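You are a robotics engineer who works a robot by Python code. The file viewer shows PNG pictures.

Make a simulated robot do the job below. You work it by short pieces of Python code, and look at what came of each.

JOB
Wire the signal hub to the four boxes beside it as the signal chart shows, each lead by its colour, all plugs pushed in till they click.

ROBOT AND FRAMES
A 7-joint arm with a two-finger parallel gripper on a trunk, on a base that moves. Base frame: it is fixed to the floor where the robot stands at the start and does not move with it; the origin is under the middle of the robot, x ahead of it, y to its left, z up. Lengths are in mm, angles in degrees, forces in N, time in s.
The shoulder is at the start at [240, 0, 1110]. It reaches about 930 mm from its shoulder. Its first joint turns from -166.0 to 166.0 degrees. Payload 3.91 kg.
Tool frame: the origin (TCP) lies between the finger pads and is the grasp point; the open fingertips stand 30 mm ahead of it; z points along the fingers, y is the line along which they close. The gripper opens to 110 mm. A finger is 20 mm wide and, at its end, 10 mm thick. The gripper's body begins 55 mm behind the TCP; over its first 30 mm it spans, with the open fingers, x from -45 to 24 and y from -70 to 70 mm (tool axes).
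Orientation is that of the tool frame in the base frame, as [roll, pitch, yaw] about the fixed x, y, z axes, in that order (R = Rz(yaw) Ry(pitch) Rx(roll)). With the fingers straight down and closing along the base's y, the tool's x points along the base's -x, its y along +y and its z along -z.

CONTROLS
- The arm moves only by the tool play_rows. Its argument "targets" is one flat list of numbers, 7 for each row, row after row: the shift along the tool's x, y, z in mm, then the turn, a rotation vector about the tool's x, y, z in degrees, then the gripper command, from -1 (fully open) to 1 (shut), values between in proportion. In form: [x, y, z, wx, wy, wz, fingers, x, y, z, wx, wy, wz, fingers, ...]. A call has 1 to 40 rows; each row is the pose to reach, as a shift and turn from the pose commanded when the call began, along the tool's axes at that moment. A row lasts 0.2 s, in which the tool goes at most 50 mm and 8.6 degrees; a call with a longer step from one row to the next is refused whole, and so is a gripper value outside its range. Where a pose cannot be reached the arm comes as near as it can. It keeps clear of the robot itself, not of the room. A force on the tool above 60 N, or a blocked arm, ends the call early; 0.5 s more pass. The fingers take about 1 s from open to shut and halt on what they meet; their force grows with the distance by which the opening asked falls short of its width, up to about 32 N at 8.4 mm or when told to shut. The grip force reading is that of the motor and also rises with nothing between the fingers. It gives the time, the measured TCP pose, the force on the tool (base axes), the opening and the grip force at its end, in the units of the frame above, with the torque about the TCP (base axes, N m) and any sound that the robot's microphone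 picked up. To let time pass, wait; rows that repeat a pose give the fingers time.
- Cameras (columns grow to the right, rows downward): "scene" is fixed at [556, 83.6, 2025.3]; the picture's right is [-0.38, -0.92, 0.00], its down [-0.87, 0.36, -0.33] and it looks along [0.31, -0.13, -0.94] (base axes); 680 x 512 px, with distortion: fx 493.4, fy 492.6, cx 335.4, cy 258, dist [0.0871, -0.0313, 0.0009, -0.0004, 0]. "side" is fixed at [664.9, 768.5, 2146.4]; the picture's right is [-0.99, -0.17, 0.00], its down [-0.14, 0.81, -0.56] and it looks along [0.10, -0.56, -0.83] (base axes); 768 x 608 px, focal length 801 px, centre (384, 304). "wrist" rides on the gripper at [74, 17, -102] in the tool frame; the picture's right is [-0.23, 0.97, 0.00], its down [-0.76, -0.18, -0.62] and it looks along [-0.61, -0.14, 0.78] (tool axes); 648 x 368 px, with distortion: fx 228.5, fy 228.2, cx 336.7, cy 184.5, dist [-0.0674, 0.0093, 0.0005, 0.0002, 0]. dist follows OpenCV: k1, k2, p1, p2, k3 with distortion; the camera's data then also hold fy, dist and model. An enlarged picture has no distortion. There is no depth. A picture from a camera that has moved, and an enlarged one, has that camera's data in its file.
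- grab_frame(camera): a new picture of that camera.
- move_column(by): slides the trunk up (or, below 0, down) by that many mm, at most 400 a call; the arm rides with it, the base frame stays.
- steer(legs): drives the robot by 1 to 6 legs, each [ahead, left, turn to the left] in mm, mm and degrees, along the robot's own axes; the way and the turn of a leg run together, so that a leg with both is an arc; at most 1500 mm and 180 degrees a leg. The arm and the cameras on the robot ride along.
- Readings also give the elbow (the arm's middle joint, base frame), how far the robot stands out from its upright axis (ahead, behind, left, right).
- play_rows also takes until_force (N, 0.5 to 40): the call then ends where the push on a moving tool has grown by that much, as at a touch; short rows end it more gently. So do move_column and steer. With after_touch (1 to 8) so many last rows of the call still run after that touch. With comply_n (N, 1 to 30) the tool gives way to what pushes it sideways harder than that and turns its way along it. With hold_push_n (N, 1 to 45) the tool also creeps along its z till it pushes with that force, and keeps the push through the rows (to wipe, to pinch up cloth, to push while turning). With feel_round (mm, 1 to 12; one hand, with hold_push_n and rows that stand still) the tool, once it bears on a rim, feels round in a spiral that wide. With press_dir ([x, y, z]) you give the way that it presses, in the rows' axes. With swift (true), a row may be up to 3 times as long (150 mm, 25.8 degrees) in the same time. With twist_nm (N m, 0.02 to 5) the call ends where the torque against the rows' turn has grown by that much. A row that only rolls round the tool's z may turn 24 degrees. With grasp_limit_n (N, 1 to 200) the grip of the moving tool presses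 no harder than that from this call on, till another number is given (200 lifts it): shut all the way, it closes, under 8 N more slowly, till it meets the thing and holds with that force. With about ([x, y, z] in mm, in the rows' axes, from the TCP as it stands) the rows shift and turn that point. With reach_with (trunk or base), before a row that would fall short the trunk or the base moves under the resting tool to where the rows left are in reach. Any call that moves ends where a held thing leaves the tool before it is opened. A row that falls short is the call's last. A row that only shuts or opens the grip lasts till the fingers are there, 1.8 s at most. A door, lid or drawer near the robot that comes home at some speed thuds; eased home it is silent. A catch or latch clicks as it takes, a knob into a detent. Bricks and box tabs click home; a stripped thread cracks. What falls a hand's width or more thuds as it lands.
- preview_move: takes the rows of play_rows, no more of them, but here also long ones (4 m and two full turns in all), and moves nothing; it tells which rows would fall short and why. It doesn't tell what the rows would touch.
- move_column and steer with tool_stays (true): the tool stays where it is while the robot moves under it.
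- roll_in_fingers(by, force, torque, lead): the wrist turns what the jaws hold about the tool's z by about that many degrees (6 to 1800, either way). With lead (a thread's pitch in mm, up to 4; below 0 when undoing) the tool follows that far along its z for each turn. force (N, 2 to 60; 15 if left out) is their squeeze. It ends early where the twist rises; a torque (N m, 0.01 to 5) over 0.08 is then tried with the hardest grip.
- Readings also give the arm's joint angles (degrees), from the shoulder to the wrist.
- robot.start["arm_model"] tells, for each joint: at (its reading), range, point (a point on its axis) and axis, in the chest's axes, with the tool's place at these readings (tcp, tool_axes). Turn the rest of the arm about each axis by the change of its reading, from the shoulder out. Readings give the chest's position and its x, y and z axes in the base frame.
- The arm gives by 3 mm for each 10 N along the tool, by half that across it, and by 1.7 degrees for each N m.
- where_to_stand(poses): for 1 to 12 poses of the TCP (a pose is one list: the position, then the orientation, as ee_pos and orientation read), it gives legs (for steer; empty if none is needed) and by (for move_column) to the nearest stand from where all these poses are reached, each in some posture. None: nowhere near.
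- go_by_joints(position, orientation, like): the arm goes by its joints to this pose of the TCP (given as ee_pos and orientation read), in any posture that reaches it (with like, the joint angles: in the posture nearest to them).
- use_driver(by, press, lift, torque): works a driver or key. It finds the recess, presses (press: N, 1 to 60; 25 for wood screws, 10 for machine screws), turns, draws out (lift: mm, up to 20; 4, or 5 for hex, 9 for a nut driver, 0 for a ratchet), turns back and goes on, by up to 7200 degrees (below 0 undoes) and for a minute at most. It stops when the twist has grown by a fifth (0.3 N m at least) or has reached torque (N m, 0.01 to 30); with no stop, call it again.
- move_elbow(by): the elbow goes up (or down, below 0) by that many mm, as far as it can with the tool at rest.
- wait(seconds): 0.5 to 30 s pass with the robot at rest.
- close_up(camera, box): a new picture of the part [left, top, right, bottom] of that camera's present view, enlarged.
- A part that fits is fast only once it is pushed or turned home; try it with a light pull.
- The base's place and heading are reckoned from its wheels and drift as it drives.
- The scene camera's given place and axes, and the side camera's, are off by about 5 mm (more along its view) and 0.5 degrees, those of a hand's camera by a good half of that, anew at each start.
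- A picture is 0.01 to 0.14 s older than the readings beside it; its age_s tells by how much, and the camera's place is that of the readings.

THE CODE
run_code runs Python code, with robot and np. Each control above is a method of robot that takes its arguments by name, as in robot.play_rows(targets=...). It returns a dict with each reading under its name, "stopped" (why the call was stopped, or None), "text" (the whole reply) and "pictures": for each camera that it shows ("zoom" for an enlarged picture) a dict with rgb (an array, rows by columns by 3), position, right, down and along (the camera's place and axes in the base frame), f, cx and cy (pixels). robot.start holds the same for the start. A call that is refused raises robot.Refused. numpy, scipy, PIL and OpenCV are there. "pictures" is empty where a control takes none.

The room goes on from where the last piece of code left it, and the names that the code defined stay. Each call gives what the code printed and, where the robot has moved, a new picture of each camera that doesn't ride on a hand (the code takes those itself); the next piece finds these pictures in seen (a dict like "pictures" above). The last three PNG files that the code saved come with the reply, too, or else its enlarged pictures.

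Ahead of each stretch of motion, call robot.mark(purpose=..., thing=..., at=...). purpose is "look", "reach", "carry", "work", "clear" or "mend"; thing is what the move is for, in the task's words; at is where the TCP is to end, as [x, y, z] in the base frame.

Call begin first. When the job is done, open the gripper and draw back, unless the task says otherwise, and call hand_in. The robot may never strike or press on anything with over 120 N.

Request:
begin()

```text
The code runs in /workdir/runs/start0.
time: 0.0
ee_pos: [357.5, -318.2, 1177.6]
orientation: [-180.0, 0.0, -180.0]
wrist_force: [-0.2, -0.1, -0.8]
moment: [0.0, 0.02, -0.02]
opening: 109.7
finger_force: 0.1
joint angles: [3.4, 111.3, 56.7, 117.3, 54.4, 106.7, 47.5]
elbow: [565.4, -48.6, 1259.0]
trunk travel left (down, up): [-625.0, 57.0]
robot x, y, heading: [2.7, -0.1, -0.1]
stands out: [642.0, 340.0, 340.0, 388.0]
chest position: [139.8, 0.5, 1110.6]
chest axes: [[1.0, 0.0, 0.0], [0.0, 1.0, 0.0], [0.0, 0.0, 1.0]]
at 0 s; pictures: scene, side
```

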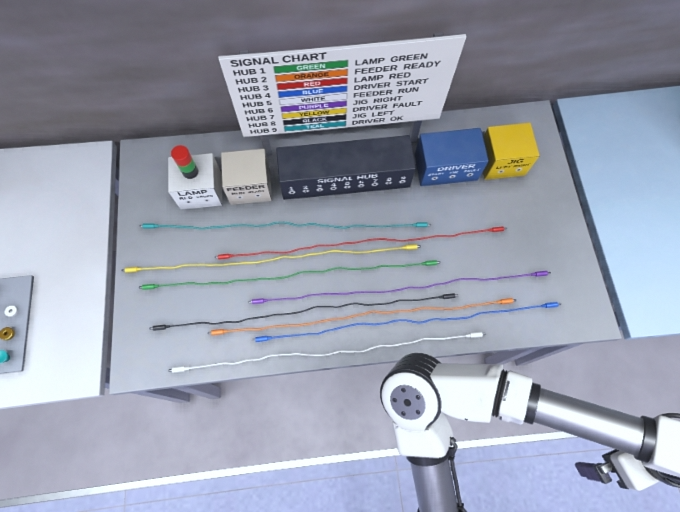

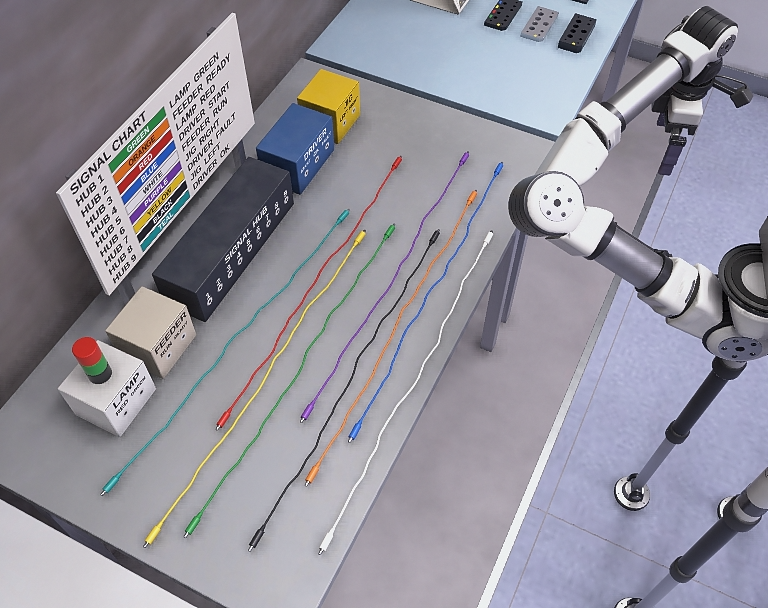

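```python
import json
from PIL import Image
print(robot.start.keys())
for k,v in robot.start.items():
    if k!='pictures': print(k, v)
for c,p in robot.start['pictures'].items():
    print(c,{k:v for k,v in p.items() if k!='rgb'})
r=robot.close_up(camera='scene',box=[210,25,480,145]); z=r['pictures']['zoom']; print({k:v for k,v in z.items() if k!='rgb'}, z['rgb'].shape)
Image.fromarray(z['rgb']).save('chart.png')
r=robot.close_up(camera='scene',box=[160,135,360,225]); Image.fromarray(r['pictures']['zoom']['rgb']).save('b1.png')
r=robot.close_up(camera='scene',box=[350,115,550,205]); Image.fromarray(r['pictures']['zoom']['rgb']).save('b2.png')
```

```text
dict_keys(['stopped', 'text', 'time', 'ee_pos', 'orientation', 'wrist_force', 'moment', 'opening', 'finger_force', 'joint angles', 'elbow', 'trunk travel left (down, up)', 'robot x, y, heading', 'stands out', 'chest position', 'chest axes', 'pictures', 'arm_model'])
stopped None
text time: 0.0
ee_pos: [357.5, -318.2, 1177.6]
orientation: [-180.0, 0.0, -180.0]
wrist_force: [-0.2, -0.1, -0.8]
moment: [0.0, 0.02, -0.02]
opening: 109.7
finger_force: 0.1
joint angles: [3.4, 111.3, 56.7, 117.3, 54.4, 106.7, 47.5]
elbow: [565.4, -48.6, 1259.0]
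trunk travel left (down, up): [-625.0, 57.0]
robot x, y, heading: [2.7, -0.1, -0.1]
stands out: [642.0, 340.0, 340.0, 388.0]
chest position: [139.8, 0.5, 1110.6]
chest axes: [[1.0, 0.0, 0.0], [0.0, 1.0, 0.0], [0.0, 0.0, 1.0]]
time 0.0
ee_pos [357.5, -318.2, 1177.6]
orientation [-180.0, 0.0, -180.0]
wrist_force [-0.2, -0.1, -0.8]
moment [0.0, 0.02, -0.02]
opening 109.7
finger_force 0.1
joint angles [3.4, 111.3, 56.7, 117.3, 54.4, 106.7, 47.5]
elbow [565.4, -48.6, 1259.0]
trunk travel left (down, up) [-625.0, 57.0]
robot x, y, heading [2.7, -0.1, -0.1]
stands out [642.0, 340.0, 340.0, 388.0]
chest position [139.8, 0.5, 1110.6]
chest axes [[1.0, 0.0, 0.0], [0.0, 1.0, 0.0], [0.0, 0.0, 1.0]]
arm_model {'at': [3.37, 111.32, 56.67, 117.32, 54.35, 106.71, 47.48], 'range': [[-164.0, 164.0], [-66.0, 124.0], [-147.0, 147.0], [2.0, 147.0], [-164.0, 164.0], [-115.0, 115.0], [-172.0, 172.0]], 'point': [[100.0, 0.0, 100.0], [100.0, 0.0, 0.0], [200.4, -5.9, 39.3], [426.0, -48.7, 149.0], [376.5, -145.0, 201.8], [218.0, -317.7, 272.3], [217.9, -317.7, 202.3]], 'axis': [[0.0, 0.0, -1.0], [-0.0588, -0.9983, 0.0], [0.9299, -0.0548, 0.3636], [0.271, -0.5664, -0.7783], [-0.6477, -0.7055, 0.2878], [0.7366, -0.6763, -0.0002], [-0.0004, -0.0001, -1.0]], 'slides': [False, False, False, False, False, False, False], 'tcp': [217.9, -317.8, 67.3], 'tool_axes': [[-1.0, 0.0007, 0.0004], [0.0007, 1.0, -0.0001], [-0.0004, -0.0001, -1.0]]}
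scene {'position': array([ 556. ,   83.6, 2025.3]), 'right': array([-0.3837, -0.9235,  0.    ]), 'down': array([-0.8709,  0.3618, -0.3327]), 'along': array([ 0.3072, -0.1276, -0.943 ]), 'f': 493.4, 'cx': 335.4, 'cy': 258.0, 'fy': 492.6, 'dist': array([ 0.0871, -0.0313,  0.0009, -0.0004,  0.    ]), 'model': 'radial', 'age_s': 0.101}
wrist {'position': array([ 285.1, -301.6, 1281.1]), 'right': array([2.279e-01, 9.737e-01, 9.000e-04]), 'down': array([ 0.7612, -0.1787,  0.6234]), 'along': array([ 0.6071, -0.1413, -0.7819]), 'f': 228.5, 'cx': 336.7, 'cy': 184.5, 'fy': 228.2, 'dist': array([-0.0674,  0.0093,  0.0005,  0.0002,  0.    ]), 'model': 'radial', 'age_s': 0.017}
side {'position': array([ 664.9,  768.5, 2146.4]), 'right': array([-0.9855, -0.1697,  0.    ]), 'down': array([-0.1401,  0.8133, -0.5647]), 'along': array([ 0.0958, -0.5565, -0.8253]), 'f': 800.6, 'cx': 384.0, 'cy': 304.0, 'age_s': 0.07}
{'position': array([ 556. ,   83.6, 2025.3]), 'right': array([-0.3837, -0.9235,  0.    ]), 'down': array([-0.8709,  0.3618, -0.3327]), 'along': array([ 0.3072, -0.1276, -0.943 ]), 'f': 1255.1, 'cx': 315.8, 'cy': 647.1, 'age_s': 0.101} (513, 680, 3)
at 0 s; pictures: chart.png, b1.png, b2.png
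```

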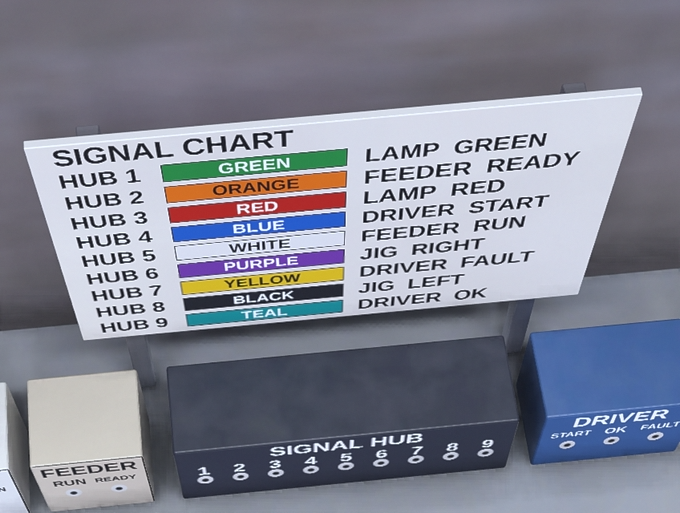

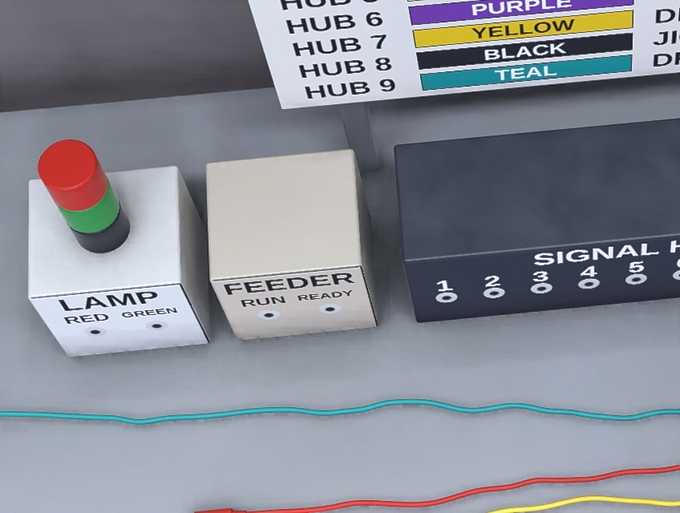

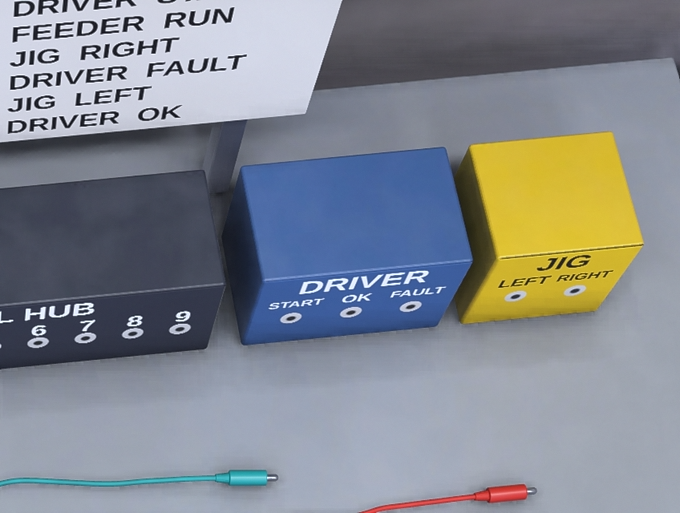

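```python
import cv2
from scipy.spatial.transform import Rotation as Rot
def cam_R(p): return np.array([p['right'],p['down'],p['along']],float)
def ray(p,uv):
    uv=np.array(uv,float).reshape(-1,1,2)
    K=np.array([[p['f'],0,p['cx']],[0,p.get('fy',p['f']),p['cy']],[0,0,1]])
    d=np.array(p['dist'],float) if 'dist' in p and p['dist'] is not None else np.zeros(5)
    n=cv2.undistortPointsIter(uv,K,d,None,None,(cv2.TERM_CRITERIA_COUNT|cv2.TERM_CRITERIA_EPS,50,1e-9)).reshape(-1,2)
    v=np.c_[n,np.ones(len(n))]@cam_R(p)
    v/=np.linalg.norm(v,axis=1)[:,None]
    return v[0] if len(v)==1 else v
def proj(p,X):
    X=np.array(X,float).reshape(-1,3)
    c=(X-p['position'])@cam_R(p).T
    K=np.array([[p['f'],0,p['cx']],[0,p.get('fy',p['f']),p['cy']],[0,0,1]])
    d=np.array(p['dist'],float) if 'dist' in p and p['dist'] is not None else np.zeros(5)
    uv,_=cv2.projectPoints(c,np.zeros(3),np.zeros(3),K,d)
    uv=uv.reshape(-1,2)
    return uv[0] if len(uv)==1 else uv
def tri(obs):
    A=np.zeros((3,3));b=np.zeros(3)
    for p,uv in obs:
        v=ray(p,uv);M=np.eye(3)-np.outer(v,v);A+=M;b+=M@p['position']
    X=np.linalg.solve(A,b)
    e=[np.linalg.norm(np.cross(ray(p,uv),X-p['position'])) for p,uv in obs]
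    return X,np.round(e,2)
def onz(p,uv,z):
    v=ray(p,uv);return p['position']+v*(z-p['position'][2])/v[2]
def zoom(cam,box,name=None):
    z=robot.close_up(camera=cam,box=list(map(float,box)))['pictures']['zoom']
    if name: Image.fromarray(z['rgb']).save(name)
    return z
np.set_printoptions(precision=2,suppress=True,linewidth=160)
S0=robot.start['pictures']
Z={}
Z['sA']=zoom('side',[50,290,220,445],'sA.png')
Z['sB']=zoom('side',[150,165,330,325],'sB.png')
Z['sC']=zoom('side',[245,60,405,200],'sC.png')
for k in Z: print(k,Z[k]['rgb'].shape,Z[k]['f'],Z[k]['cx'],Z[k]['cy'])
```

```text
sA (608, 768, 3) 3140.5 1360.7 54.9
sB (608, 768, 3) 3042.3 931.2 528.2
sC (608, 768, 3) 3477.0 640.2 1059.7
at 0 s; pictures: sA.png, sB.png, sC.png
```

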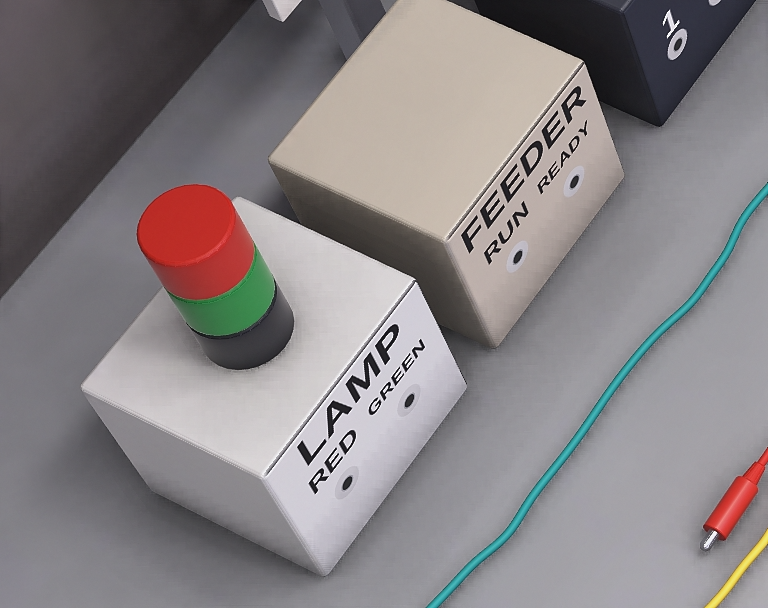

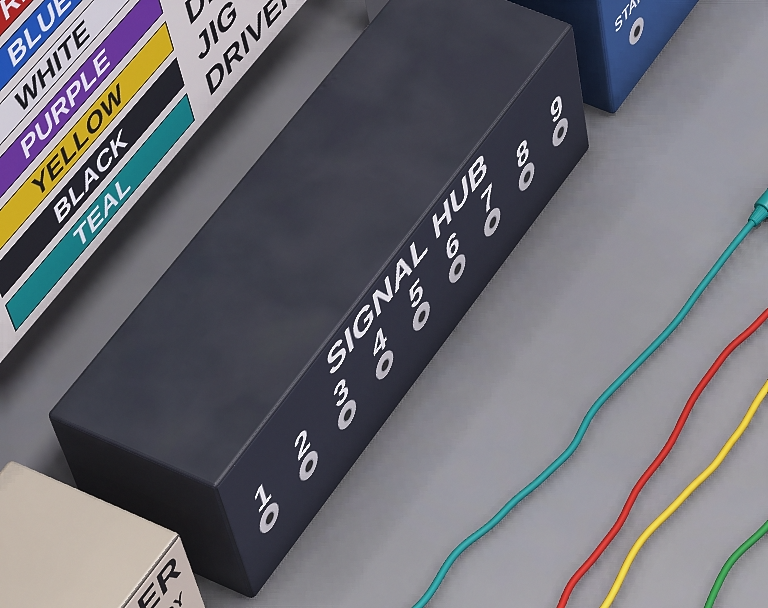

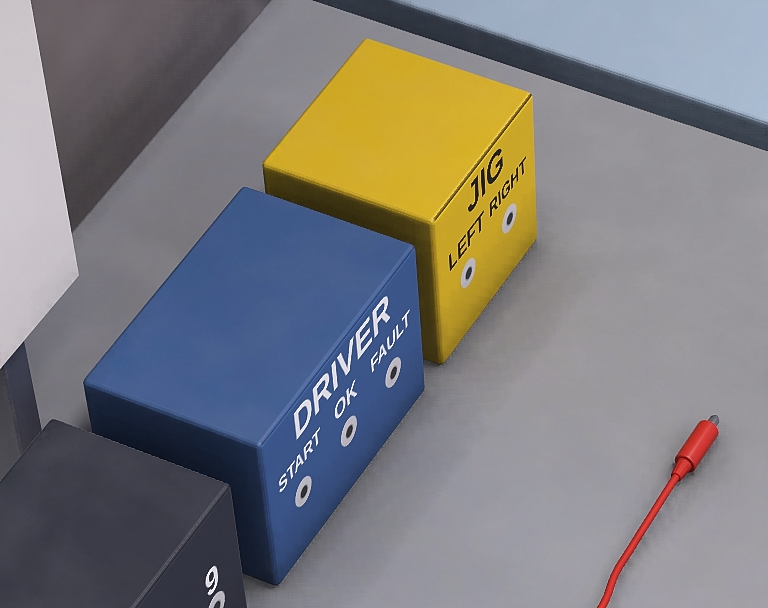

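```python
Z['cA']=zoom('scene',[165,140,278,225],'cA.png')
Z['cB']=zoom('scene',[275,135,420,225],'cB.png')
Z['cC']=zoom('scene',[412,115,545,205],'cC.png')
for k in Z: print(k,Z[k]['rgb'].shape,Z[k]['f'],Z[k]['cx'],Z[k]['cy'])
```

```text
sA (608, 768, 3) 3140.5 1360.7 54.9
sB (608, 768, 3) 3042.3 931.2 528.2
sC (608, 768, 3) 3477.0 640.2 1059.7
cA (513, 680, 3) 2987.4 1023.3 711.5
cB (513, 680, 3) 2319.7 283.3 622.3
cC (513, 680, 3) 2569.8 -396.0 763.0
at 0 s; pictures: cA.png, cB.png, cC.png
```

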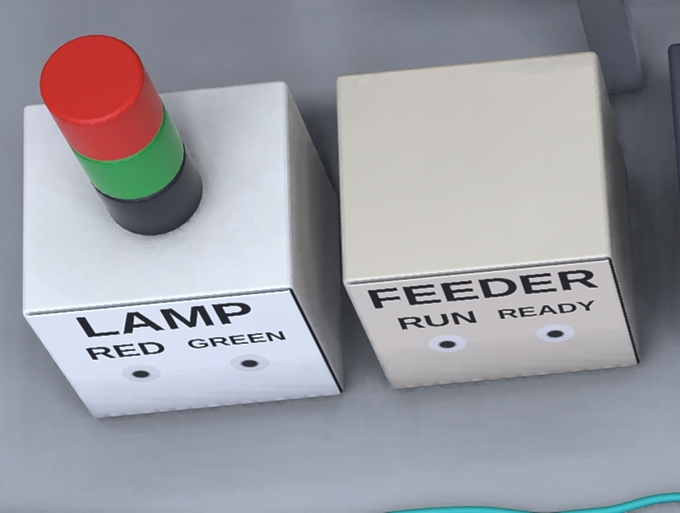

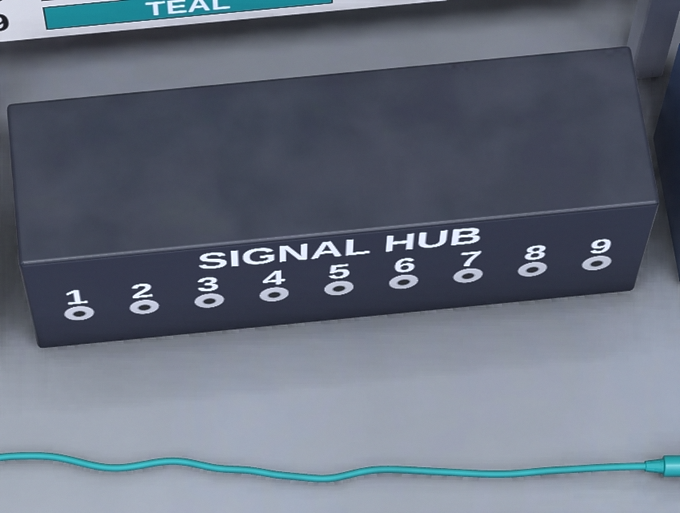

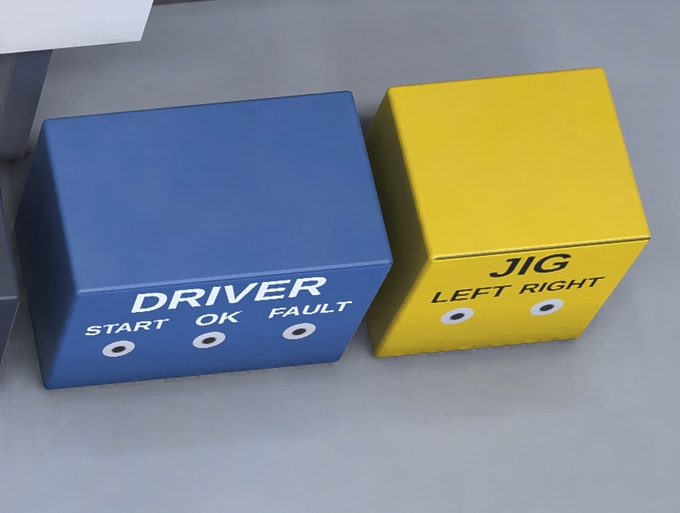

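```python
from scipy import ndimage as ndi
def dark_c(img,uv,r=5):
    g=img.astype(float).mean(2)
    u,v=uv
    for it in range(5):
        yy,xx=np.mgrid[int(v)-12:int(v)+13,int(u)-12:int(u)+13]
        sub=g[yy,xx]
        m=(xx-u)**2+(yy-v)**2<r*r
        hi=np.percentile(sub[m],95);lo=sub[m].min()
        w=np.clip((hi+lo)/2-sub,0,None)*m
        u,v=(w*xx).sum()/w.sum(),(w*yy).sum()/w.sum()
    return np.array([u,v])
sk={'LR':(('cA',(141,374)),('sA',(347,483))),'LG':(('cA',(249,363.5)),('sA',(409,400))),
'FRUN':(('cA',(446,344)),('sA',(518,257))),'FRDY':(('cA',(555,334)),('sA',(575,181))),
'H1':(('cB',(79,313)),('sB',(268,517))),'H2':(('cB',(144,307)),('sB',(308,465))),'H3':(('cB',(209,300.5)),('sB',(346.5,414))),
'H4':(('cB',(274,294.5)),('sB',(384,364))),'H5':(('cB',(339,288)),('sB',(420.5,315.5))),'H6':(('cB',(403.5,282)),('sB',(456.5,268))),
'H7':(('cB',(468,275.5)),('sB',(492,221.5))),'H8':(('cB',(532,269.5)),('sB',(526,176))),'H9':(('cB',(596.5,263)),('sB',(560,131.5))),
'DS':(('cC',(119,349)),('sC',(303,491))),'DOK':(('cC',(208.5,340)),('sC',(349,431))),'DF':(('cC',(298,331))
,('sC',(393,372))),'JL':(('cC',(457,316)),('sC',(468,273))),'JR':(('cC',(546,308)),('sC',(510,218)))}
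SK0={};skobs={}
for k,ob in sk.items():
    o=[(Z[n],dark_c(Z[n]['rgb'],uv,4.5)) for n,uv in ob]
    skobs[k]=o
    X,e=tri(o);SK0[k]=X
    print(k,X,e,[a[1] for a in o])
cor={'lampBL':(('cA',(94,417)),('sA',(324,576))),'lampBR':(('cA',(343,393)),('sA',(466,385))),'lampTL':(('cA',(24,313)),('sA',(264,475))),
'feedBL':(('cA',(394,388)),('sA',(496,348))),'feedBR':(('cA',(638,364)),('sA',(624,176))),
'hubBL':(('cB',(39,347)),('sB',(254,597))),'hubBR':(('cB',(634,289)),('sB',(588,151))),'hubTL':(('cB',(21,262)),('sB',(217,486))),'hubTR':(('cB',(656,202)),('sB',(572,28))),
'drvBL':(('cC',(46,389)),('sC',(275,585))),'drvTL':(('cC',(76,292)),('sC',(260,445))),'jigBL':(('cC',(376,357)),('sC',(440,365))),'jigTR':(('cC',(651,238)),('sC',(533,94))),'lamptop':(('cA',(92,77)),('sA',(186,224)))}
for k,ob in cor.items():
    print(k,*tri([(Z[n],uv) for n,uv in ob]))
Z['p1']=zoom('side',[90,400,370,570],'p1.png')
Z['p2']=zoom('side',[325,140,515,260],'p2.png')
```

```text
LR [1221.32  216.31  869.4 ] [2.36 2.36] [array([140.96, 373.61]), array([346.67, 482.98])]
LG [1207.16  172.01  871.15] [2.26 2.26] [array([249.03, 363.26]), array([409.23, 399.95])]
FRUN [1182.44   91.21  872.46] [1.99 1.99] [array([446.24, 344.02]), array([517.41, 256.68])]
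FRDY [1168.95   46.58  872.97] [1.92 1.92] [array([554.97, 333.49]), array([574.19, 181.03])]
H1 [1143.3   -37.84  873.99] [1.69 1.69] [array([ 78.99, 313.36]), array([269.23, 517.87])]
H2 [1132.39  -72.24  875.29] [1.61 1.61] [array([143.99, 307.04]), array([308.9 , 465.09])]
H3 [1121.94 -106.78  875.59] [1.53 1.53] [array([209.01, 300.79]), array([347.25, 414.29])]
H4 [1111.41 -141.31  876.11] [1.42 1.42] [array([273.96, 294.45]), array([384.85, 364.42])]
H5 [1100.93 -175.88  876.48] [1.31 1.31] [array([338.86, 288.13]), array([421.6 , 315.78])]
H6 [1090.35 -209.99  877.34] [1.22 1.22] [array([403.06, 281.88]), array([457.35, 268.26])]
H7 [1079.91 -244.64  877.63] [1.12 1.12] [array([467.91, 275.56]), array([492.49, 221.66])]
H8 [1069.4  -278.78  878.29] [1.03 1.03] [array([531.98, 269.37]), array([526.67, 176.31])]
H9 [1058.91 -313.06  878.86] [0.92 0.92] [array([596.16, 263.09]), array([560.23, 131.86])]
DS [1034.32 -394.52  879.45] [0.68 0.68] [array([118.73, 348.84]), array([303.61, 491.1 ])]
DOK [1021.04 -438.18  880.01] [0.55 0.55] [array([208.82, 340.08]), array([348.9 , 431.12])]
DF [1007.2  -480.66  882.26] [0.47 0.47] [array([298.06, 331.51]), array([393.3 , 371.94])]
JL [ 984.15 -558.37  882.18] [0.22 0.22] [array([456.83, 316.03]), array([468.19, 272.84])]
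JR [ 970.65 -601.29  883.59] [0.14 0.14] [array([545.98, 307.41]), array([509.37, 218.01])]
lampBL [1231.87  246.03  830.15] [2.72 2.72]
lampBR [1200.19  141.19  831.15] [2.54 2.54]
lampTL [1230.74  245.32  930.76] [2.38 2.38]
feedBL [1192.96  119.73  831.75] [2. 2.]
feedBR [1161.96   16.49  832.48] [1.68 1.68]
hubBL [1151.31  -13.24  835.79] [1.46 1.46]
hubBR [1055.11 -341.92  832.13] [0.17 0.17]
hubTL [1151.85  -13.82  934.24] [1. 1.]
hubTR [1052.85 -337.08  938.06] [0.05 0.05]
drvBL [1045.64 -366.91  838.02] [1.23 1.23]
drvTL [1043.54 -363.27  941.64] [0.54 0.54]
jigBL [ 995.53 -532.28  839.27] [0.6 0.6]
jigTR [ 962.43 -630.98  942.84] [0.29 0.29]
lamptop [1262.8   179.22 1021.6 ] [2.42 2.42]
at 0 s; pictures: p1.png, p2.png
```

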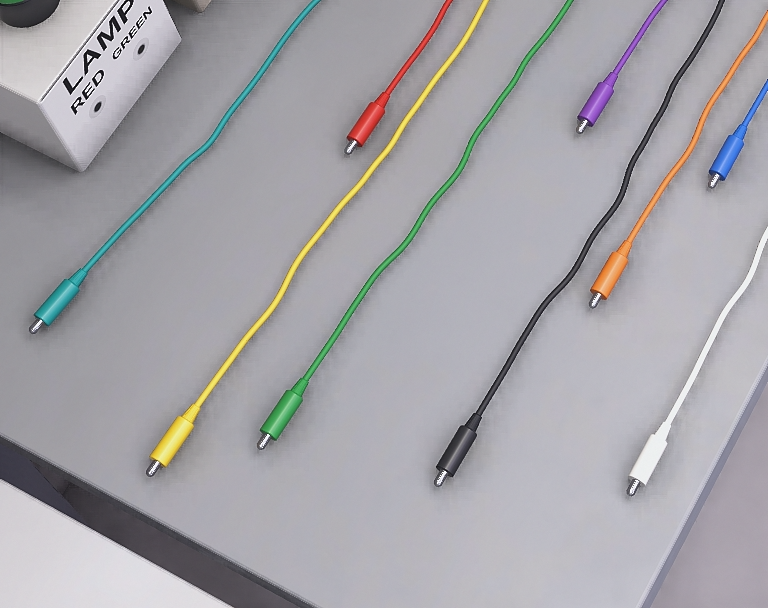

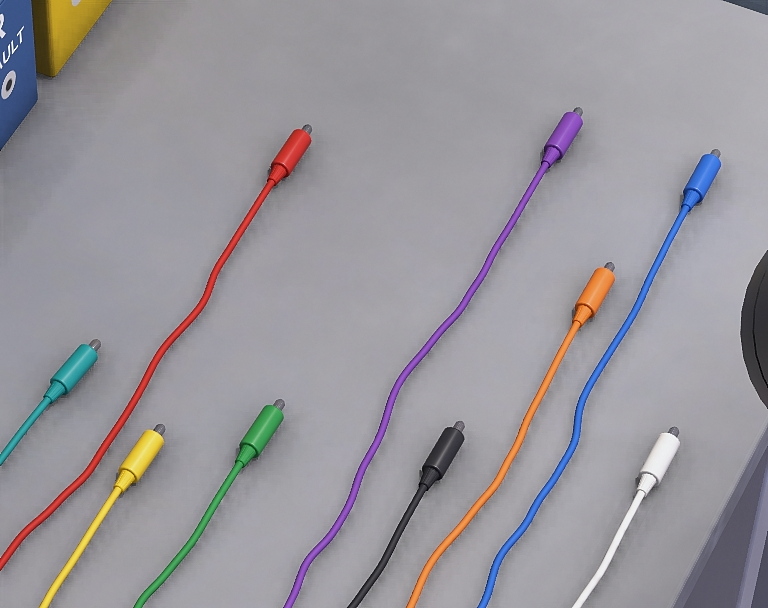

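```python
Z['q1']=zoom('scene',[110,210,340,383],'q1.png')
Z['q2']=zoom('scene',[390,210,570,346],'q2.png')
Image.fromarray(S0['wrist']['rgb']).resize((1296,736),Image.LANCZOS).save('w.png')
```

```text
at 0 s; pictures: q1.png, q2.png, w.png
```

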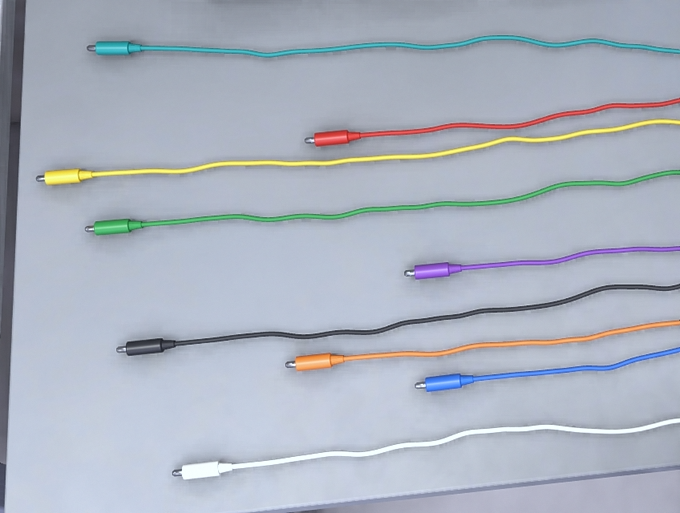

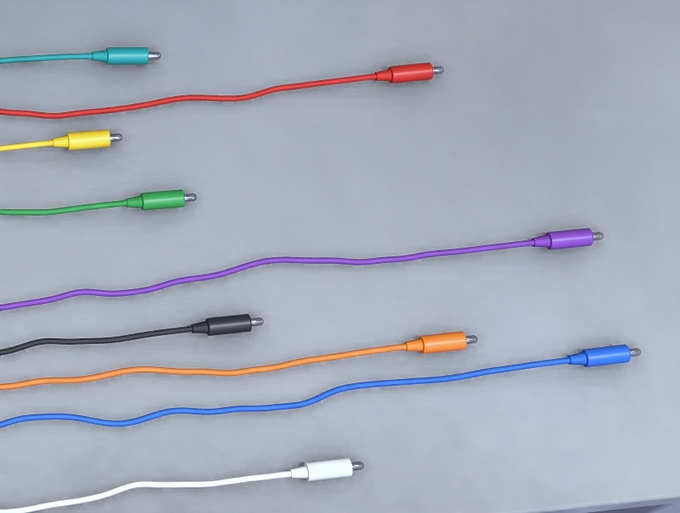

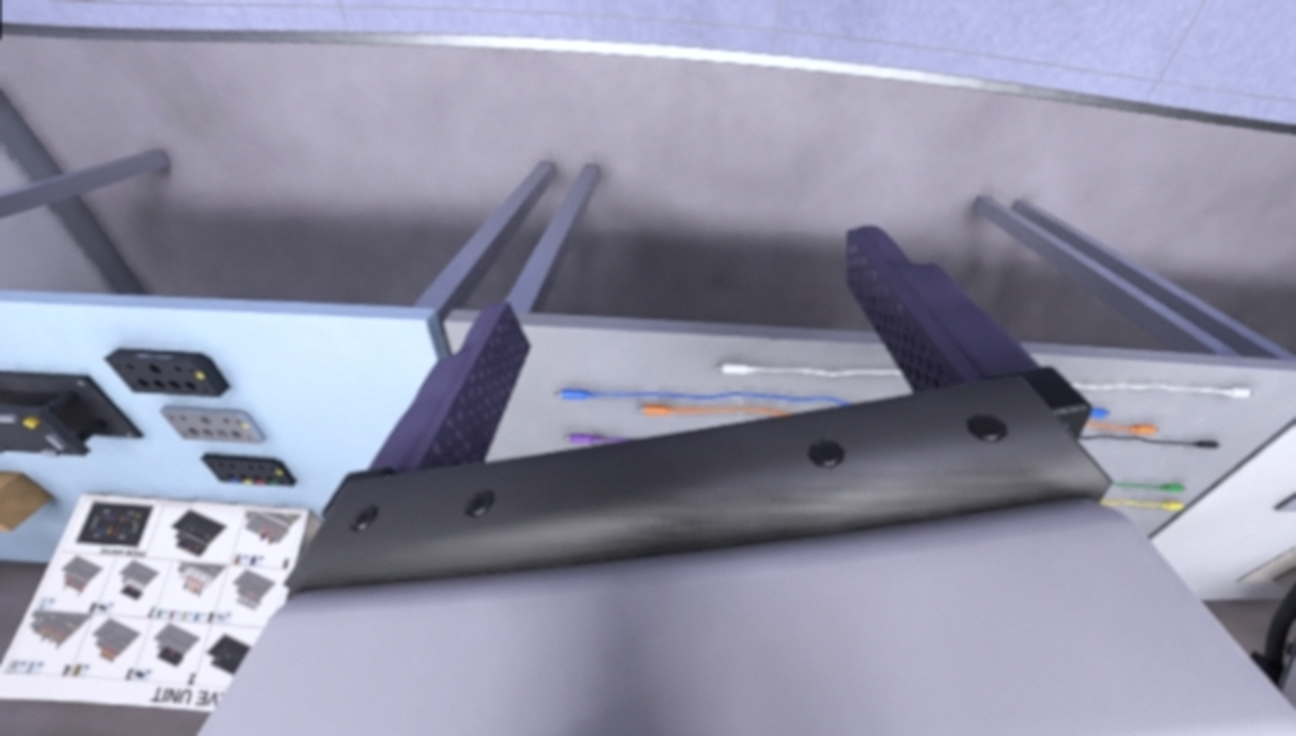

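```python
Z['w1']=zoom('wrist',[150,130,350,244],'w1.png')
Z['w2']=zoom('wrist',[380,100,580,214],'w2.png')
Z['g1']=zoom('side',[620,50,768,190],'g1.png')
Z['g2']=zoom('scene',[560,420,680,510])
def Rtool(o): return Rot.from_euler('xyz',o,degrees=True).as_matrix()
st=robot.start; R0=Rtool(st['orientation']); P0=np.array(st['ee_pos'])
for n in ['w1','w2']:
    for s in (-1,1):
        for x in(-10,10):
            print(n,s,x,proj(Z[n],P0+R0@np.array([x,55*s,30])))
print((S0['wrist']['position']-P0)@R0, cam_R(S0['wrist'])@R0)
```

```text
w1 -1 -10 [387.64 145.12]
w1 -1 10 [349.06  71.93]
w1 1 -10 [872.48  48.49]
w1 1 10 [872.53 -41.58]
w2 -1 -10 [-335.56  243.31]
w2 -1 10 [-372.17  173.87]
w2 1 -10 [124.5  151.63]
w2 1 10 [124.55  66.15]
[  72.4   16.6 -103.5] [[-0.23  0.97 -0.  ]
 [-0.76 -0.18 -0.62]
 [-0.61 -0.14  0.78]]
at 0 s; pictures: w1.png, w2.png, g1.png
```

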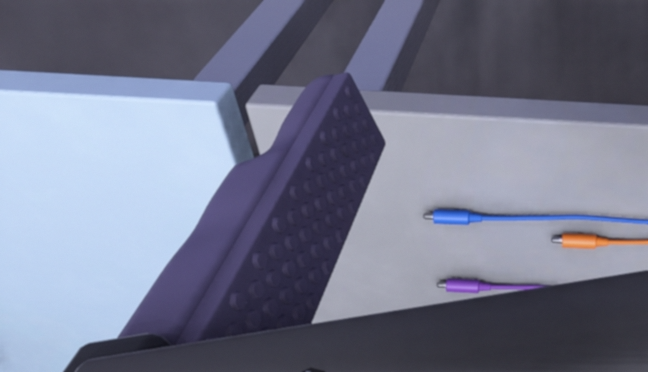

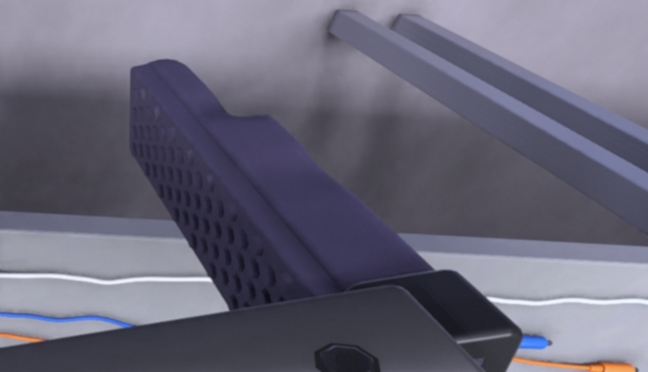

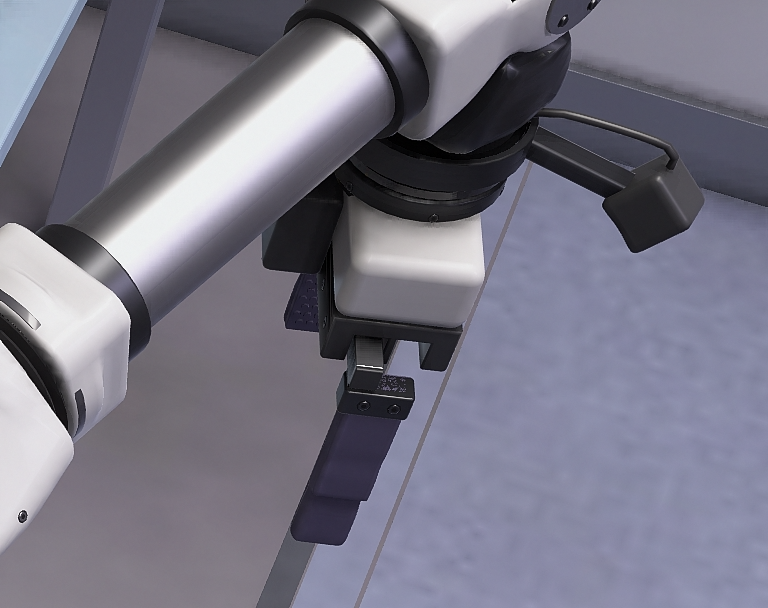

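```python
# body centres (scene, side), pin tips
pl={
'teal_L':(('q1',(112.5,48),(87,48)),('p1',(57,302),(31,332))),
'red_L':(('q1',(331,137.5),(305,141)),('p1',(366,123),(347,153))),
'yellow_L':(('q1',(62,176.5),(36,179)),('p1',(173,441),(148,475))),
'green_L':(('q1',(112,227),(85,229.5)),('p1',(282,413),(259,448))),
'purple_L':(('q1',(432,270),(404,273.5)),('p1',(597,102),(578,133))),
'black_L':(('q1',(144,346.5),(116.5,349.5)),('p1',(457,450),(436,486))),
'orange_L':(('q1',(313,361),(285,365)),('p1',(610,274),(591,307))),
'blue_L':(('q1',(443.5,382.5),(415,386)),('p1',(727,156),(710,187))),
'white_L':(('q1',(200.5,470),(171.5,473.5)),('p1',(648,459),(629,495))),
'teal_R':(('q2',(128,55.5),(161,55.5)),('p2',(74,367),(99,340))),
'red_R':(('q2',(411,72.5),(444,69.5)),('p2',(291,152),(310,125))),
'yellow_R':(('q2',(89,140),(122,137.5)),('p2',(141,454),(163,425))),
'green_R':(('q2',(163.5,200),(197,197.5)),('p2',(261,429),(282,400))),
'purple_R':(('q2',(571,238.5),(604,235.5)),('p2',(563,135),(581,108))),
'black_R':(('q2',(229,324.5),(263.5,321)),('p2',(443,452),(462,422))),
'orange_R':(('q2',(443.5,342.5),(478,339)),('p2',(595,292),(612,262))),
'blue_R':(('q2',(606.5,355.5),(641,352)),('p2',(701,178),(717,149))),
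'white_R':(('q2',(329,469),(364,465.5)),('p2',(658,457),(676,427)))}
PL0={};plobs={}
for k,ob in pl.items():
    o=[(Z[n],np.array(a)) for n,a,b in ob];plobs[k]=o
    c,e=tri(o);t,e2=tri([(Z[n],b) for n,a,b in ob])
    PL0[k]=(c,t);d=t-c
    print(k,c,e,'tip',t,round(np.linalg.norm(d),1),round(np.degrees(np.arctan2(d[1],d[0])),1))
sc,sd=S0['scene'],S0['side']
print('chart TL',tri([(sc,(220,56)),(sd,(58,193))]),'TR',tri([(sc,(466,36)),(sd,(235,13))]),'BL',tri([(sc,(243,136)),(sd,(109,293))]),'BR',tri([(sc,(441,118)),(sd,(254,122))]))
for uv in [(110,392),(370,366),(622,338),(121,140),(550,101)]: print(uv,onz(sc,uv,835))
print(Z['q1']['f'],Z['q2']['f'])
```

```text
teal_L [1213.61  335.21  835.5 ] [2.45 2.45] tip [1222.97  356.21  834.25] 23.0 66.0
red_L [1057.78  183.8   838.61] [1.43 1.43] tip [1064.57  205.65  835.98] 23.0 72.7
yellow_L [1113.7   406.97  835.56] [1.66 1.66] tip [1121.94  428.72  832.91] 23.4 69.3
green_L [1053.73  379.42  836.21] [1.79 1.79] tip [1061.6   401.72  833.45] 23.8 70.5
purple_L [912.6  143.14 839.61] [0.28 0.28] tip [920.13 165.78 836.18] 24.1 71.6
black_L [944.14 382.84 835.35] [0.84 0.84] tip [951.51 405.16 832.18] 23.7 71.7
orange_L [878.17 258.38 837.95] [0.15 0.15] tip [885.04 280.83 835.23] 23.6 73.0
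blue_L [820.85 166.1  838.06] [0.21 0.21] tip [827.65 188.55 835.95] 23.5 73.2
white_L [829.97 368.61 835.67] [0.39 0.39] tip [836.72 391.17 833.85] 23.6 73.3
teal_R [ 939.63 -318.99  845.01] [0.53 0.53] tip [ 930.61 -339.86  844.94] 22.7 -113.4
red_R [ 852.6  -491.59  846.47] [0.28 0.28] tip [ 845.51 -513.    847.43] 22.6 -108.3
yellow_R [ 893.96 -267.62  844.36] [0.52 0.52] tip [ 886.71 -289.01  844.09] 22.6 -108.7
green_R [ 835.93 -295.31  843.68] [0.26 0.26] tip [ 828.65 -316.79  843.52] 22.7 -108.7
purple_R [ 706.42 -533.1   843.74] [0.99 0.99] tip [ 699.1  -552.65  846.87] 21.1 -110.5
black_R [ 741.34 -296.55  843.53] [0.54 0.54] tip [ 734.57 -318.52  843.23] 23.0 -107.1
orange_R [ 676.3  -420.12  843.51] [1.08 1.08] tip [ 669.54 -441.03  845.86] 22.1 -107.9
blue_R [ 627.86 -514.    843.08] [1.19 1.19] tip [ 621.15 -534.26  846.36] 21.6 -108.3
white_R [ 631.59 -312.23  843.44] [0.81 0.81] tip [ 624.66 -333.74  843.66] 22.6 -107.9
chart TL (array([1306.62,   21.74, 1215.14]), array([1.88, 1.88])) TR (array([1152.82, -446.81, 1226.59]), array([1.71, 1.71])) BL (array([1298.02,   26.77,  952.85]), array([3.42, 3.42])) BR (array([1157.05, -457.61,  947.21]), array([2.76, 2.76]))
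(110, 392) [841.12 523.58 835.  ]
(370, 366) [661.99 -49.01 835.  ]
(622, 338) [ 499.08 -625.78  835.  ]
(121, 140) [1486.22  332.83  835.  ]
(550, 101) [1145.83 -816.01  835.  ]
1468.3 1864.5
at 0 s; pictures: none, as the robot has not moved
```

```python
from scipy.optimize import least_squares
AM=robot.start['arm_model']
q0=np.array(AM['at']);JP=np.array(AM['point']);JA=np.array(AM['axis']);JA/=np.linalg.norm(JA,axis=1)[:,None]
RNG=np.array(AM['range'])
T0p=np.array(AM['tcp']);T0R=np.array(AM['tool_axes']).T
def fk(q,full=False):
    R=np.eye(3);t=np.zeros(3);pts=[];axs=[]
    for i in range(7):
        pts.append(R@JP[i]+t);axs.append(R@JA[i])
        Ri=Rot.from_rotvec(JA[i]*np.radians(q[i]-q0[i])).as_matrix()
        t=R@(JP[i]-Ri@JP[i])+t;R=R@Ri
    if full: return R@T0p+t,R@T0R,np.array(pts),np.array(axs)
    return R@T0p+t,R@T0R
print(fk(np.zeros(7),True))
def Rgr(yaw,th,roll=0):
    # tool whose -x points along yaw, leaning back by th
    return Rot.from_euler('z',yaw,degrees=True).as_matrix()@Rot.from_euler('x',roll,degrees=True).as_matrix()@Rot.from_euler('y',-th,degrees=True).as_matrix()@np.diag([-1.,1,-1])
print(Rgr(0,15))
def ik(p,R,qi,q3=None,w=0.0):
    def f(q):
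        a,b=fk(q)
        r=list(a-p)+list(300*Rot.from_matrix(b@R.T).as_rotvec())
        if q3 is not None: r.append(5*(q[2]-q3))
        return np.r_[r,w*(q-qi)]
    s=least_squares(f,qi);return s.x,np.linalg.norm(s.fun[:6])
# chest frame with robot square to the bench; face 675 ahead of chest
for name,w,t,h,yaw in [('H5',15,0,66,0),('LR',15,411,66,0),('JR',15,-445,66,0),('tealL',40,522,31,83),('whiteL',417,442,31,90),('whiteR',410,-267,31,-90),('redR',146,-374,31,-90),('yelR',171,-148,31,-90)]:
    p=np.array([675-w,t-15,835+h-1110.])
    for q3 in (-60,-30,0,30,60):
        az=np.degrees(np.arctan2(p[1],p[0]-100))
        q,e=ik(p,Rgr(yaw,12),np.array([-az,100,q3,70,0,60,170-yaw+az]),q3)
        print(name,q3,np.round(q),round(e,1),np.round(fk(q,True)[2][3]))
```

```text
(array([ 100.05,   -0.1 , -924.98]), array([[-1.,  0.,  0.],
       [ 0.,  1., -0.],
       [-0., -0., -1.]]), array([[ 100.  ,    0.  ,  100.  ],
       [ 100.  ,    0.  ,    0.  ],
       [ 100.04,    0.01, -107.98],
       [ 135.32,    0.02, -360.01],
       [ 100.08,   -0.01, -475.2 ],
       [ 100.04,   -0.06, -719.98],
       [  99.99,   -0.01, -789.98]]), array([[ 0.,  0., -1.],
       [-0., -1.,  0.],
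       [ 0., -0., -1.],
       [ 0., -1., -0.],
       [ 0., -0., -1.],
       [ 0., -1.,  0.],
       [ 0., -0., -1.]]))
[[-0.97  0.    0.26]
 [ 0.    1.    0.  ]
 [-0.26  0.   -0.97]]
H5 -60 [140. 241. -60. 100.  72.  51. 130.] 0.0 [367. 183. 162.]
H5 -30 [  24.   43.  -30.  100. -156.  124.  197.] 0.0 [ 352.  -94. -242.]
H5 0 [  2.  39.  -0. 100. 180. 127. 179.] 0.0 [ 355.   -7. -257.]
H5 30 [-21.  43.  30. 100. 157. 124. 160.] 0.0 [ 357.   79. -242.]
H5 60 [-40.  58.  60. 100. 130. 111. 141.] 0.0 [ 361.  178. -176.]
LR -60 [ -11.   72.  -60.   63. -132.  101.  241.] 0.0 [437.  94. -93.]
LR -30 [ -22.   61.  -30.   63. -160.  109.  228.] 0.0 [ 399.  142. -145.]
LR 0 [ -37.   58.    0.   63.  172.  111. -146.] 0.0 [ 357.  197. -161.]
LR 30 [-53.  61.  30.  63. 146. 106. 201.] 0.0 [ 315.  252. -145.]
LR 60 [-64.  72.  60.  63. 118.  95. 190.] 0.0 [279. 300. -93.]
JR -60 [  61.   78.  -60.   45. -116.   90.  158.] 0.0 [ 299. -296.  -60.]
JR -30 [  53.   70.  -30.   45. -144.   99.  151.] 0.0 [ 325. -266.  -97.]
JR 0 [  42.   67.    0.   45. -172.  103.  141.] 0.0 [ 358. -229. -109.]
JR 30 [ 31.  70.  30.  45. 160. 102. 130.] 0.0 [ 391. -192.  -97.]
JR 60 [ 22.  78.  60.  45. 131.  95. 121.] 0.0 [ 417. -163.  -60.]
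tealL -60 [ -26.   77.  -60.   36. -117.   85.  154.] 0.0 [407. 180. -64.]
tealL -30 [ -32.   70.  -30.   36. -145.   92.  148.] 0.0 [386. 201. -91.]
tealL 0 [ -41.   68.   -0.   36. -172.   96.  140.] 0.0 [ 361.  229. -101.]
tealL 30 [-50.  71.  30.  36. 160.  95. 131.] 0.0 [337. 258. -91.]
tealL 60 [-57.  77.  60.  36. 132.  90. 123.] 0.0 [319. 281. -64.]
whiteL -60 [ 63. 238. -60. 121. -93. -49. 272.] 0.0 [-14. 294. 177.]
whiteL -30 [-42.  27. -30. 121.  23. 230. 357.] 0.0 [ 229.  139. -308.]
whiteL 0 [ -68.   24.   -0.  121. -174.  133.  162.] 0.0 [ 167.  164. -315.]
whiteL 30 [-94.  27.  30. 121. -11. 227. -33.] 0.0 [ 106.  190. -308.]
whiteL 60 [-199.  238.   60.  121.   98.  -41.   41.] 0.0 [388. 129. 177.]
whiteR -60 [112.  19. -60. 143. 374. 218. 770.] 0.0 [  80. -133. -336.]
whiteR -30 [207. 211. -30. 143.  91.   7. 128.] 0.0 [ 280. -110.  294.]
whiteR 0 [-125.  207.    0.  143.   90.   -7.  124.] 0.0 [ 210. -160.  305.]
whiteR 30 [ 27.  11.  30. 143. 160. 141. 197.] 0.0 [ 182.  -61. -347.]
whiteR 60 [ -1.  19.  60. 143. -33. 223.   3.] 0.0 [ 232.  -29. -336.]
redR -60 [ 180.  249.  -60.   91.  424.   50. -169.] 0.0 [441. -33. 115.]
redR -30 [198. 233. -30.  91.  25.  35. 214.] 0.0 [ 386. -111.  191.]
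redR 0 [  39. -240.   -0.  291.  347.  -44.   60.] 0.0 [ 329. -185.  211.]
redR 30 [ 18.  44.  30.  91. 147. 118. 209.] 0.0 [ 352. -100. -240.]
redR 60 [  0.  57.  60.  91. 123. 104. 195.] 0.0 [ 412.  -33. -181.]
yelR -60 [ 148.  238.  -60.  119. -114.  -40.  382.] 0.0 [383. 142. 174.]
yelR -30 [171. 221. -30. 119.  20.  22. 238.] 0.0 [357.  23. 254.]
yelR 0 [ 17.  24.   0. 119. 162. 139. 240.] 0.0 [ 273.  -52. -313.]
yelR 30 [-138.  221.   30.  119.  -60.   36.  304.] 0.0 [ 302. -160.  254.]
yelR 60 [-115.  238.   60.  119.   98.  -59.  135.] 0.0 [ 260. -274.  174.]
at 0 s; pictures: none, as the robot has not moved
```

```python
def Rz(a): return Rot.from_euler('z',a,degrees=True).as_matrix()
def Ry(a): return Rot.from_euler('y',a,degrees=True).as_matrix()
def Rx(a): return Rot.from_euler('x',a,degrees=True).as_matrix()
SH=np.array([100.,0,0]);EL0=np.array([35.3,0,-360.]);FO0=np.array([-35.3,0,-360.]);RT0=np.diag([-1.,1,-1])
def wrap(a): return (np.asarray(a)+180)%360-180
from scipy.optimize import brentq
def aik(p,R,psi):
    W=p-205*R[:,2]-SH;d=np.linalg.norm(W)
    g=lambda q:np.linalg.norm(EL0+Ry(-q)@FO0)-d
    if g(11.3)<0 or g(179)>0: return []
    q4=brentq(g,11.3,179)
    w0=EL0+Ry(-q4)@FO0;a0=w0/d;e0=EL0-a0*(EL0@a0);e0/=np.linalg.norm(e0)
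    a=W/d;up=np.array([0,0,1.])-a*a[2];up/=np.linalg.norm(up);left=np.cross(up,a)
    e=np.cos(np.radians(psi))*up+np.sin(np.radians(psi))*left
    R3=np.c_[a,e,np.cross(a,e)]@np.c_[a0,e0,np.cross(a0,e0)].T
    A=-Rot.from_matrix(R3).as_euler('ZYZ',degrees=True)
    B=-Rot.from_matrix((R3@Ry(-q4)).T@R@RT0.T).as_euler('ZYZ',degrees=True)
    out=[]
    for i,aa in enumerate([np.array([A[0]+180,-A[1],A[2]+180]),A]):
        for j,bb in enumerate([np.array([B[0]+180,-B[1],B[2]+180]),B]):
            out.append(((i,j),np.r_[wrap(aa),q4,wrap(bb)],SH+R3@EL0))
    return out
def margin(q): return np.min(np.r_[q-RNG[:,0],RNG[:,1]-q])
import warnings;warnings.filterwarnings('ignore')
cases=[('H5',15,0,66,0),('LR',15,411,66,0),('JR',15,-445,66,0),('tealL',40,522,31,83),('whiteL',417,442,31,90),('blueL',367,246,31,90),('whiteR',410,-267,31,-90),('redR',146,-374,31,-90),('yelR',171,-148,31,-90),('blueR',355,-461,31,-90)]
def sweep(face=675,ts=15,zs=1160,th=12,cases=cases):
  for name,w,t,h,yaw in cases:
    p=np.array([face-w,t-ts,835+h-zs]);ok={}
    for psi in range(-130,131,5):
        for b,q,e in aik(p,Rgr(yaw,th),psi):
            if margin(q)>3 and e[2]+zs>1000: ok.setdefault(b,[]).append(psi)
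    def rr(l):
        s=[];a=l[0]
        for x,y in zip(l,l[1:]+[999]):
            if y!=x+5: s.append((a,x));a=y
        return s
    print(name,{b:rr(l) for b,l in ok.items()})
sweep()
o=aik(T0p,T0R,70);print(o[0])
```

```text
H5 {(0, 0): [(-120, -40), (40, 120)], (0, 1): [(-120, -40), (40, 120)]}
LR {(0, 0): [(-130, -35), (35, 55), (125, 130)], (0, 1): [(-130, -35), (35, 130)]}
JR {(0, 0): [(-130, -40), (40, 130)], (0, 1): [(-130, -40), (40, 130)]}
tealL {(0, 0): [(-130, -40), (40, 130)], (0, 1): [(-130, -40), (40, 130)]}
whiteL {(0, 0): [(-110, -45), (45, 110)], (0, 1): [(-110, -45), (45, 110)]}
blueL {(0, 0): [(-110, -50), (50, 110)], (0, 1): [(-110, -50), (50, 110)]}
whiteR {(0, 0): [(-110, -50), (50, 110)], (0, 1): [(-110, -50), (50, 110)]}
redR {(0, 0): [(-120, -35), (35, 50), (120, 120)], (0, 1): [(-120, -35), (35, 120)], (1, 0): [(-120, -120)], (1, 1): [(-120, -120)]}
yelR {(0, 0): [(-110, -45), (45, 110)], (0, 1): [(-110, -45), (45, 110)]}
blueR {(0, 0): [(-115, -40), (40, 115)], (0, 1): [(-115, -40), (40, 115)]}
((0, 0), array([ -4.87, 123.61,  61.6 , 117.32,  47.39,  95.61,  56.66]), array([392.12,  -6.28, 213.24]))
at 0 s; pictures: none, as the robot has not moved
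```

```python
for psi in (55,75,-60):
  print('psi',psi)
  for name,w,t,h,yaw in cases:
    p=np.array([675-w,t-15,835+h-1160])
    o=aik(p,Rgr(yaw,12),psi)
    print(name.ljust(7),np.round(o[0][1]),np.round(o[1][1][4:]),np.round(o[0][2]))
```

```text
psi 55
H5      [-40. 111. 119.  99.  82.  52. 126.] [-98. -52. -54.] [381. 198. 114.]
LR      [ -63.  103.  123.   62.   59.   57. -168.] [-121.  -57.   12.] [288. 303.  59.]
JR      [ 24.  98. 125.  44.  70.  67. 116.] [-110.  -67.  -64.] [ 417. -171.   28.]
tealL   [-55.  92. 126.  33.  69.  67. 121.] [-111.  -67.  -59.] [332. 277.  -9.]
whiteL  [-117.  112.  121.  119.   98.   53.   87.] [-82. -53. -93.] [-29. 317. 117.]
blueL   [-101.  115.  121.  143.  110.   60.   46.] [ -70.  -60. -134.] [ 67. 335. 133.]
whiteR  [ -3. 114. 121. 141. 110.  44. 127.] [-70. -44. -53.] [436. -15. 132.]
redR    [   2.  106.  123.   90.   68.   47. -170.] [-112.  -47.   10.] [450. -41.  83.]
yelR    [ -32.  112.  121.  118.   79.   42. -164.] [-101.  -42.   16.] [404. 157. 116.]
blueR   [ 20. 109. 122. 105.  84.  45. 151.] [-96. -45. -29.] [ 416. -144.  102.]
psi 75
H5      [-46.  97. 105.  99.  95.  67. 125.] [-85. -67. -55.] [373. 235.  35.]
LR      [ -67.   93.  106.   62.   78.   66. -173.] [-102.  -66.    7.] [271. 319.  11.]
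JR      [ 21.  91. 106.  44.  89.  75. 115.] [-91. -75. -65.] [ 425. -159.   -3.]
tealL   [-57.  87. 106.  33.  88.  72. 120.] [-92. -72. -60.] [324. 283. -30.]
whiteL  [-125.   96.  109.  119.  106.   70.   92.] [-74. -70. -88.] [-76. 315.  27.]
blueL   [-110.   98.  112.  143.  114.   78.   53.] [ -66.  -78. -127.] [ 10. 349.  34.]
whiteR  [-11.  98. 112. 141. 112.  62. 136.] [-68. -62. -44.] [458.  39.  34.]
redR    [  -4.   94.  107.   90.   85.   61. -174.] [-95. -61.   6.] [461.  -7.  12.]
yelR    [ -40.   96.  109.  118.   90.   59. -167.] [-90. -59.  13.] [398. 204.  27.]
blueR   [ 13.  95. 108. 105.  96.  61. 151.] [-84. -61. -29.] [ 443. -113.   20.]
psi -60
H5      [  45.  108. -115.   99.  -85.   55. -129.] [ 95. -55.  51.] [ 366. -225.   95.]
LR      [ -11.  100. -119.   62.  -78.   66. -110.] [102. -66.  70.] [445.  96.  48.]
JR      [  61.   96. -120.   44.  -58.   64.  156.] [122. -64. -24.] [ 304. -298.   21.]
tealL   [ -27.   91. -121.   33.  -57.   64.  151.] [123. -64. -29.] [407. 192. -13.]
whiteL  [ -16.  108. -117.  119.  -96.   49. -135.] [ 84. -49.  45.] [425. 126.  96.]
blueL   [  19.  110. -119.  143. -109.   47. -143.] [ 71. -47.  37.] [435. -83. 110.]
whiteR  [ 116.  110. -118.  141. -112.   62.  -61.] [ 68. -62. 119.] [ -23. -322.  109.]
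redR    [  78.  103. -119.   90.  -88.   64.  -79.] [ 92. -64. 101.] [ 205. -340.   66.]
yelR    [  68.  108. -117.  118.  -95.   67.  -41.] [ 85. -67. 139.] [ 260. -310.   95.]
blueR   [ 109.  106. -118.  105.  -94.   58.  -93.] [ 86. -58.  87.] [  18. -342.   83.]
at 0 s; pictures: none, as the robot has not moved
```

```python
ims=[]
for k,cam in [('green_R','scene'),('white_L','scene'),('green_L','side'),('black_L','side')]:
    uv=proj(S0[cam],PL0[k][0]);H,W=S0[cam]['rgb'].shape[:2]
    z=zoom(cam,[uv[0]-W/12,uv[1]-H/12,uv[0]+W/12,uv[1]+H/12])
    c=proj(z,PL0[k][0]);d=(PL0[k][0]-z['position'])@z['along']
    print(k,z['f'],'mm/px',d/z['f'],c)
    u,v=int(c[0]),int(c[1])
    ims.append(cv2.resize(z['rgb'][v-90:v+90,u-90:u+90],None,fx=3,fy=3,interpolation=cv2.INTER_CUBIC))
Image.fromarray(np.vstack([np.hstack(ims[:2]),np.hstack(ims[2:])])).save('plugs.png')
```

```text
green_R 2967.9 mm/px 0.42070513869264586 [341.74 256.71]
white_L 2981.8 mm/px 0.3922532693291259 [337.7  256.93]
green_L 4803.7 mm/px 0.27792550280046097 [384.02 304.01]
black_L 4803.7 mm/px 0.2754920117055313 [384.04 304.12]
at 0 s; pictures: plugs.png
```

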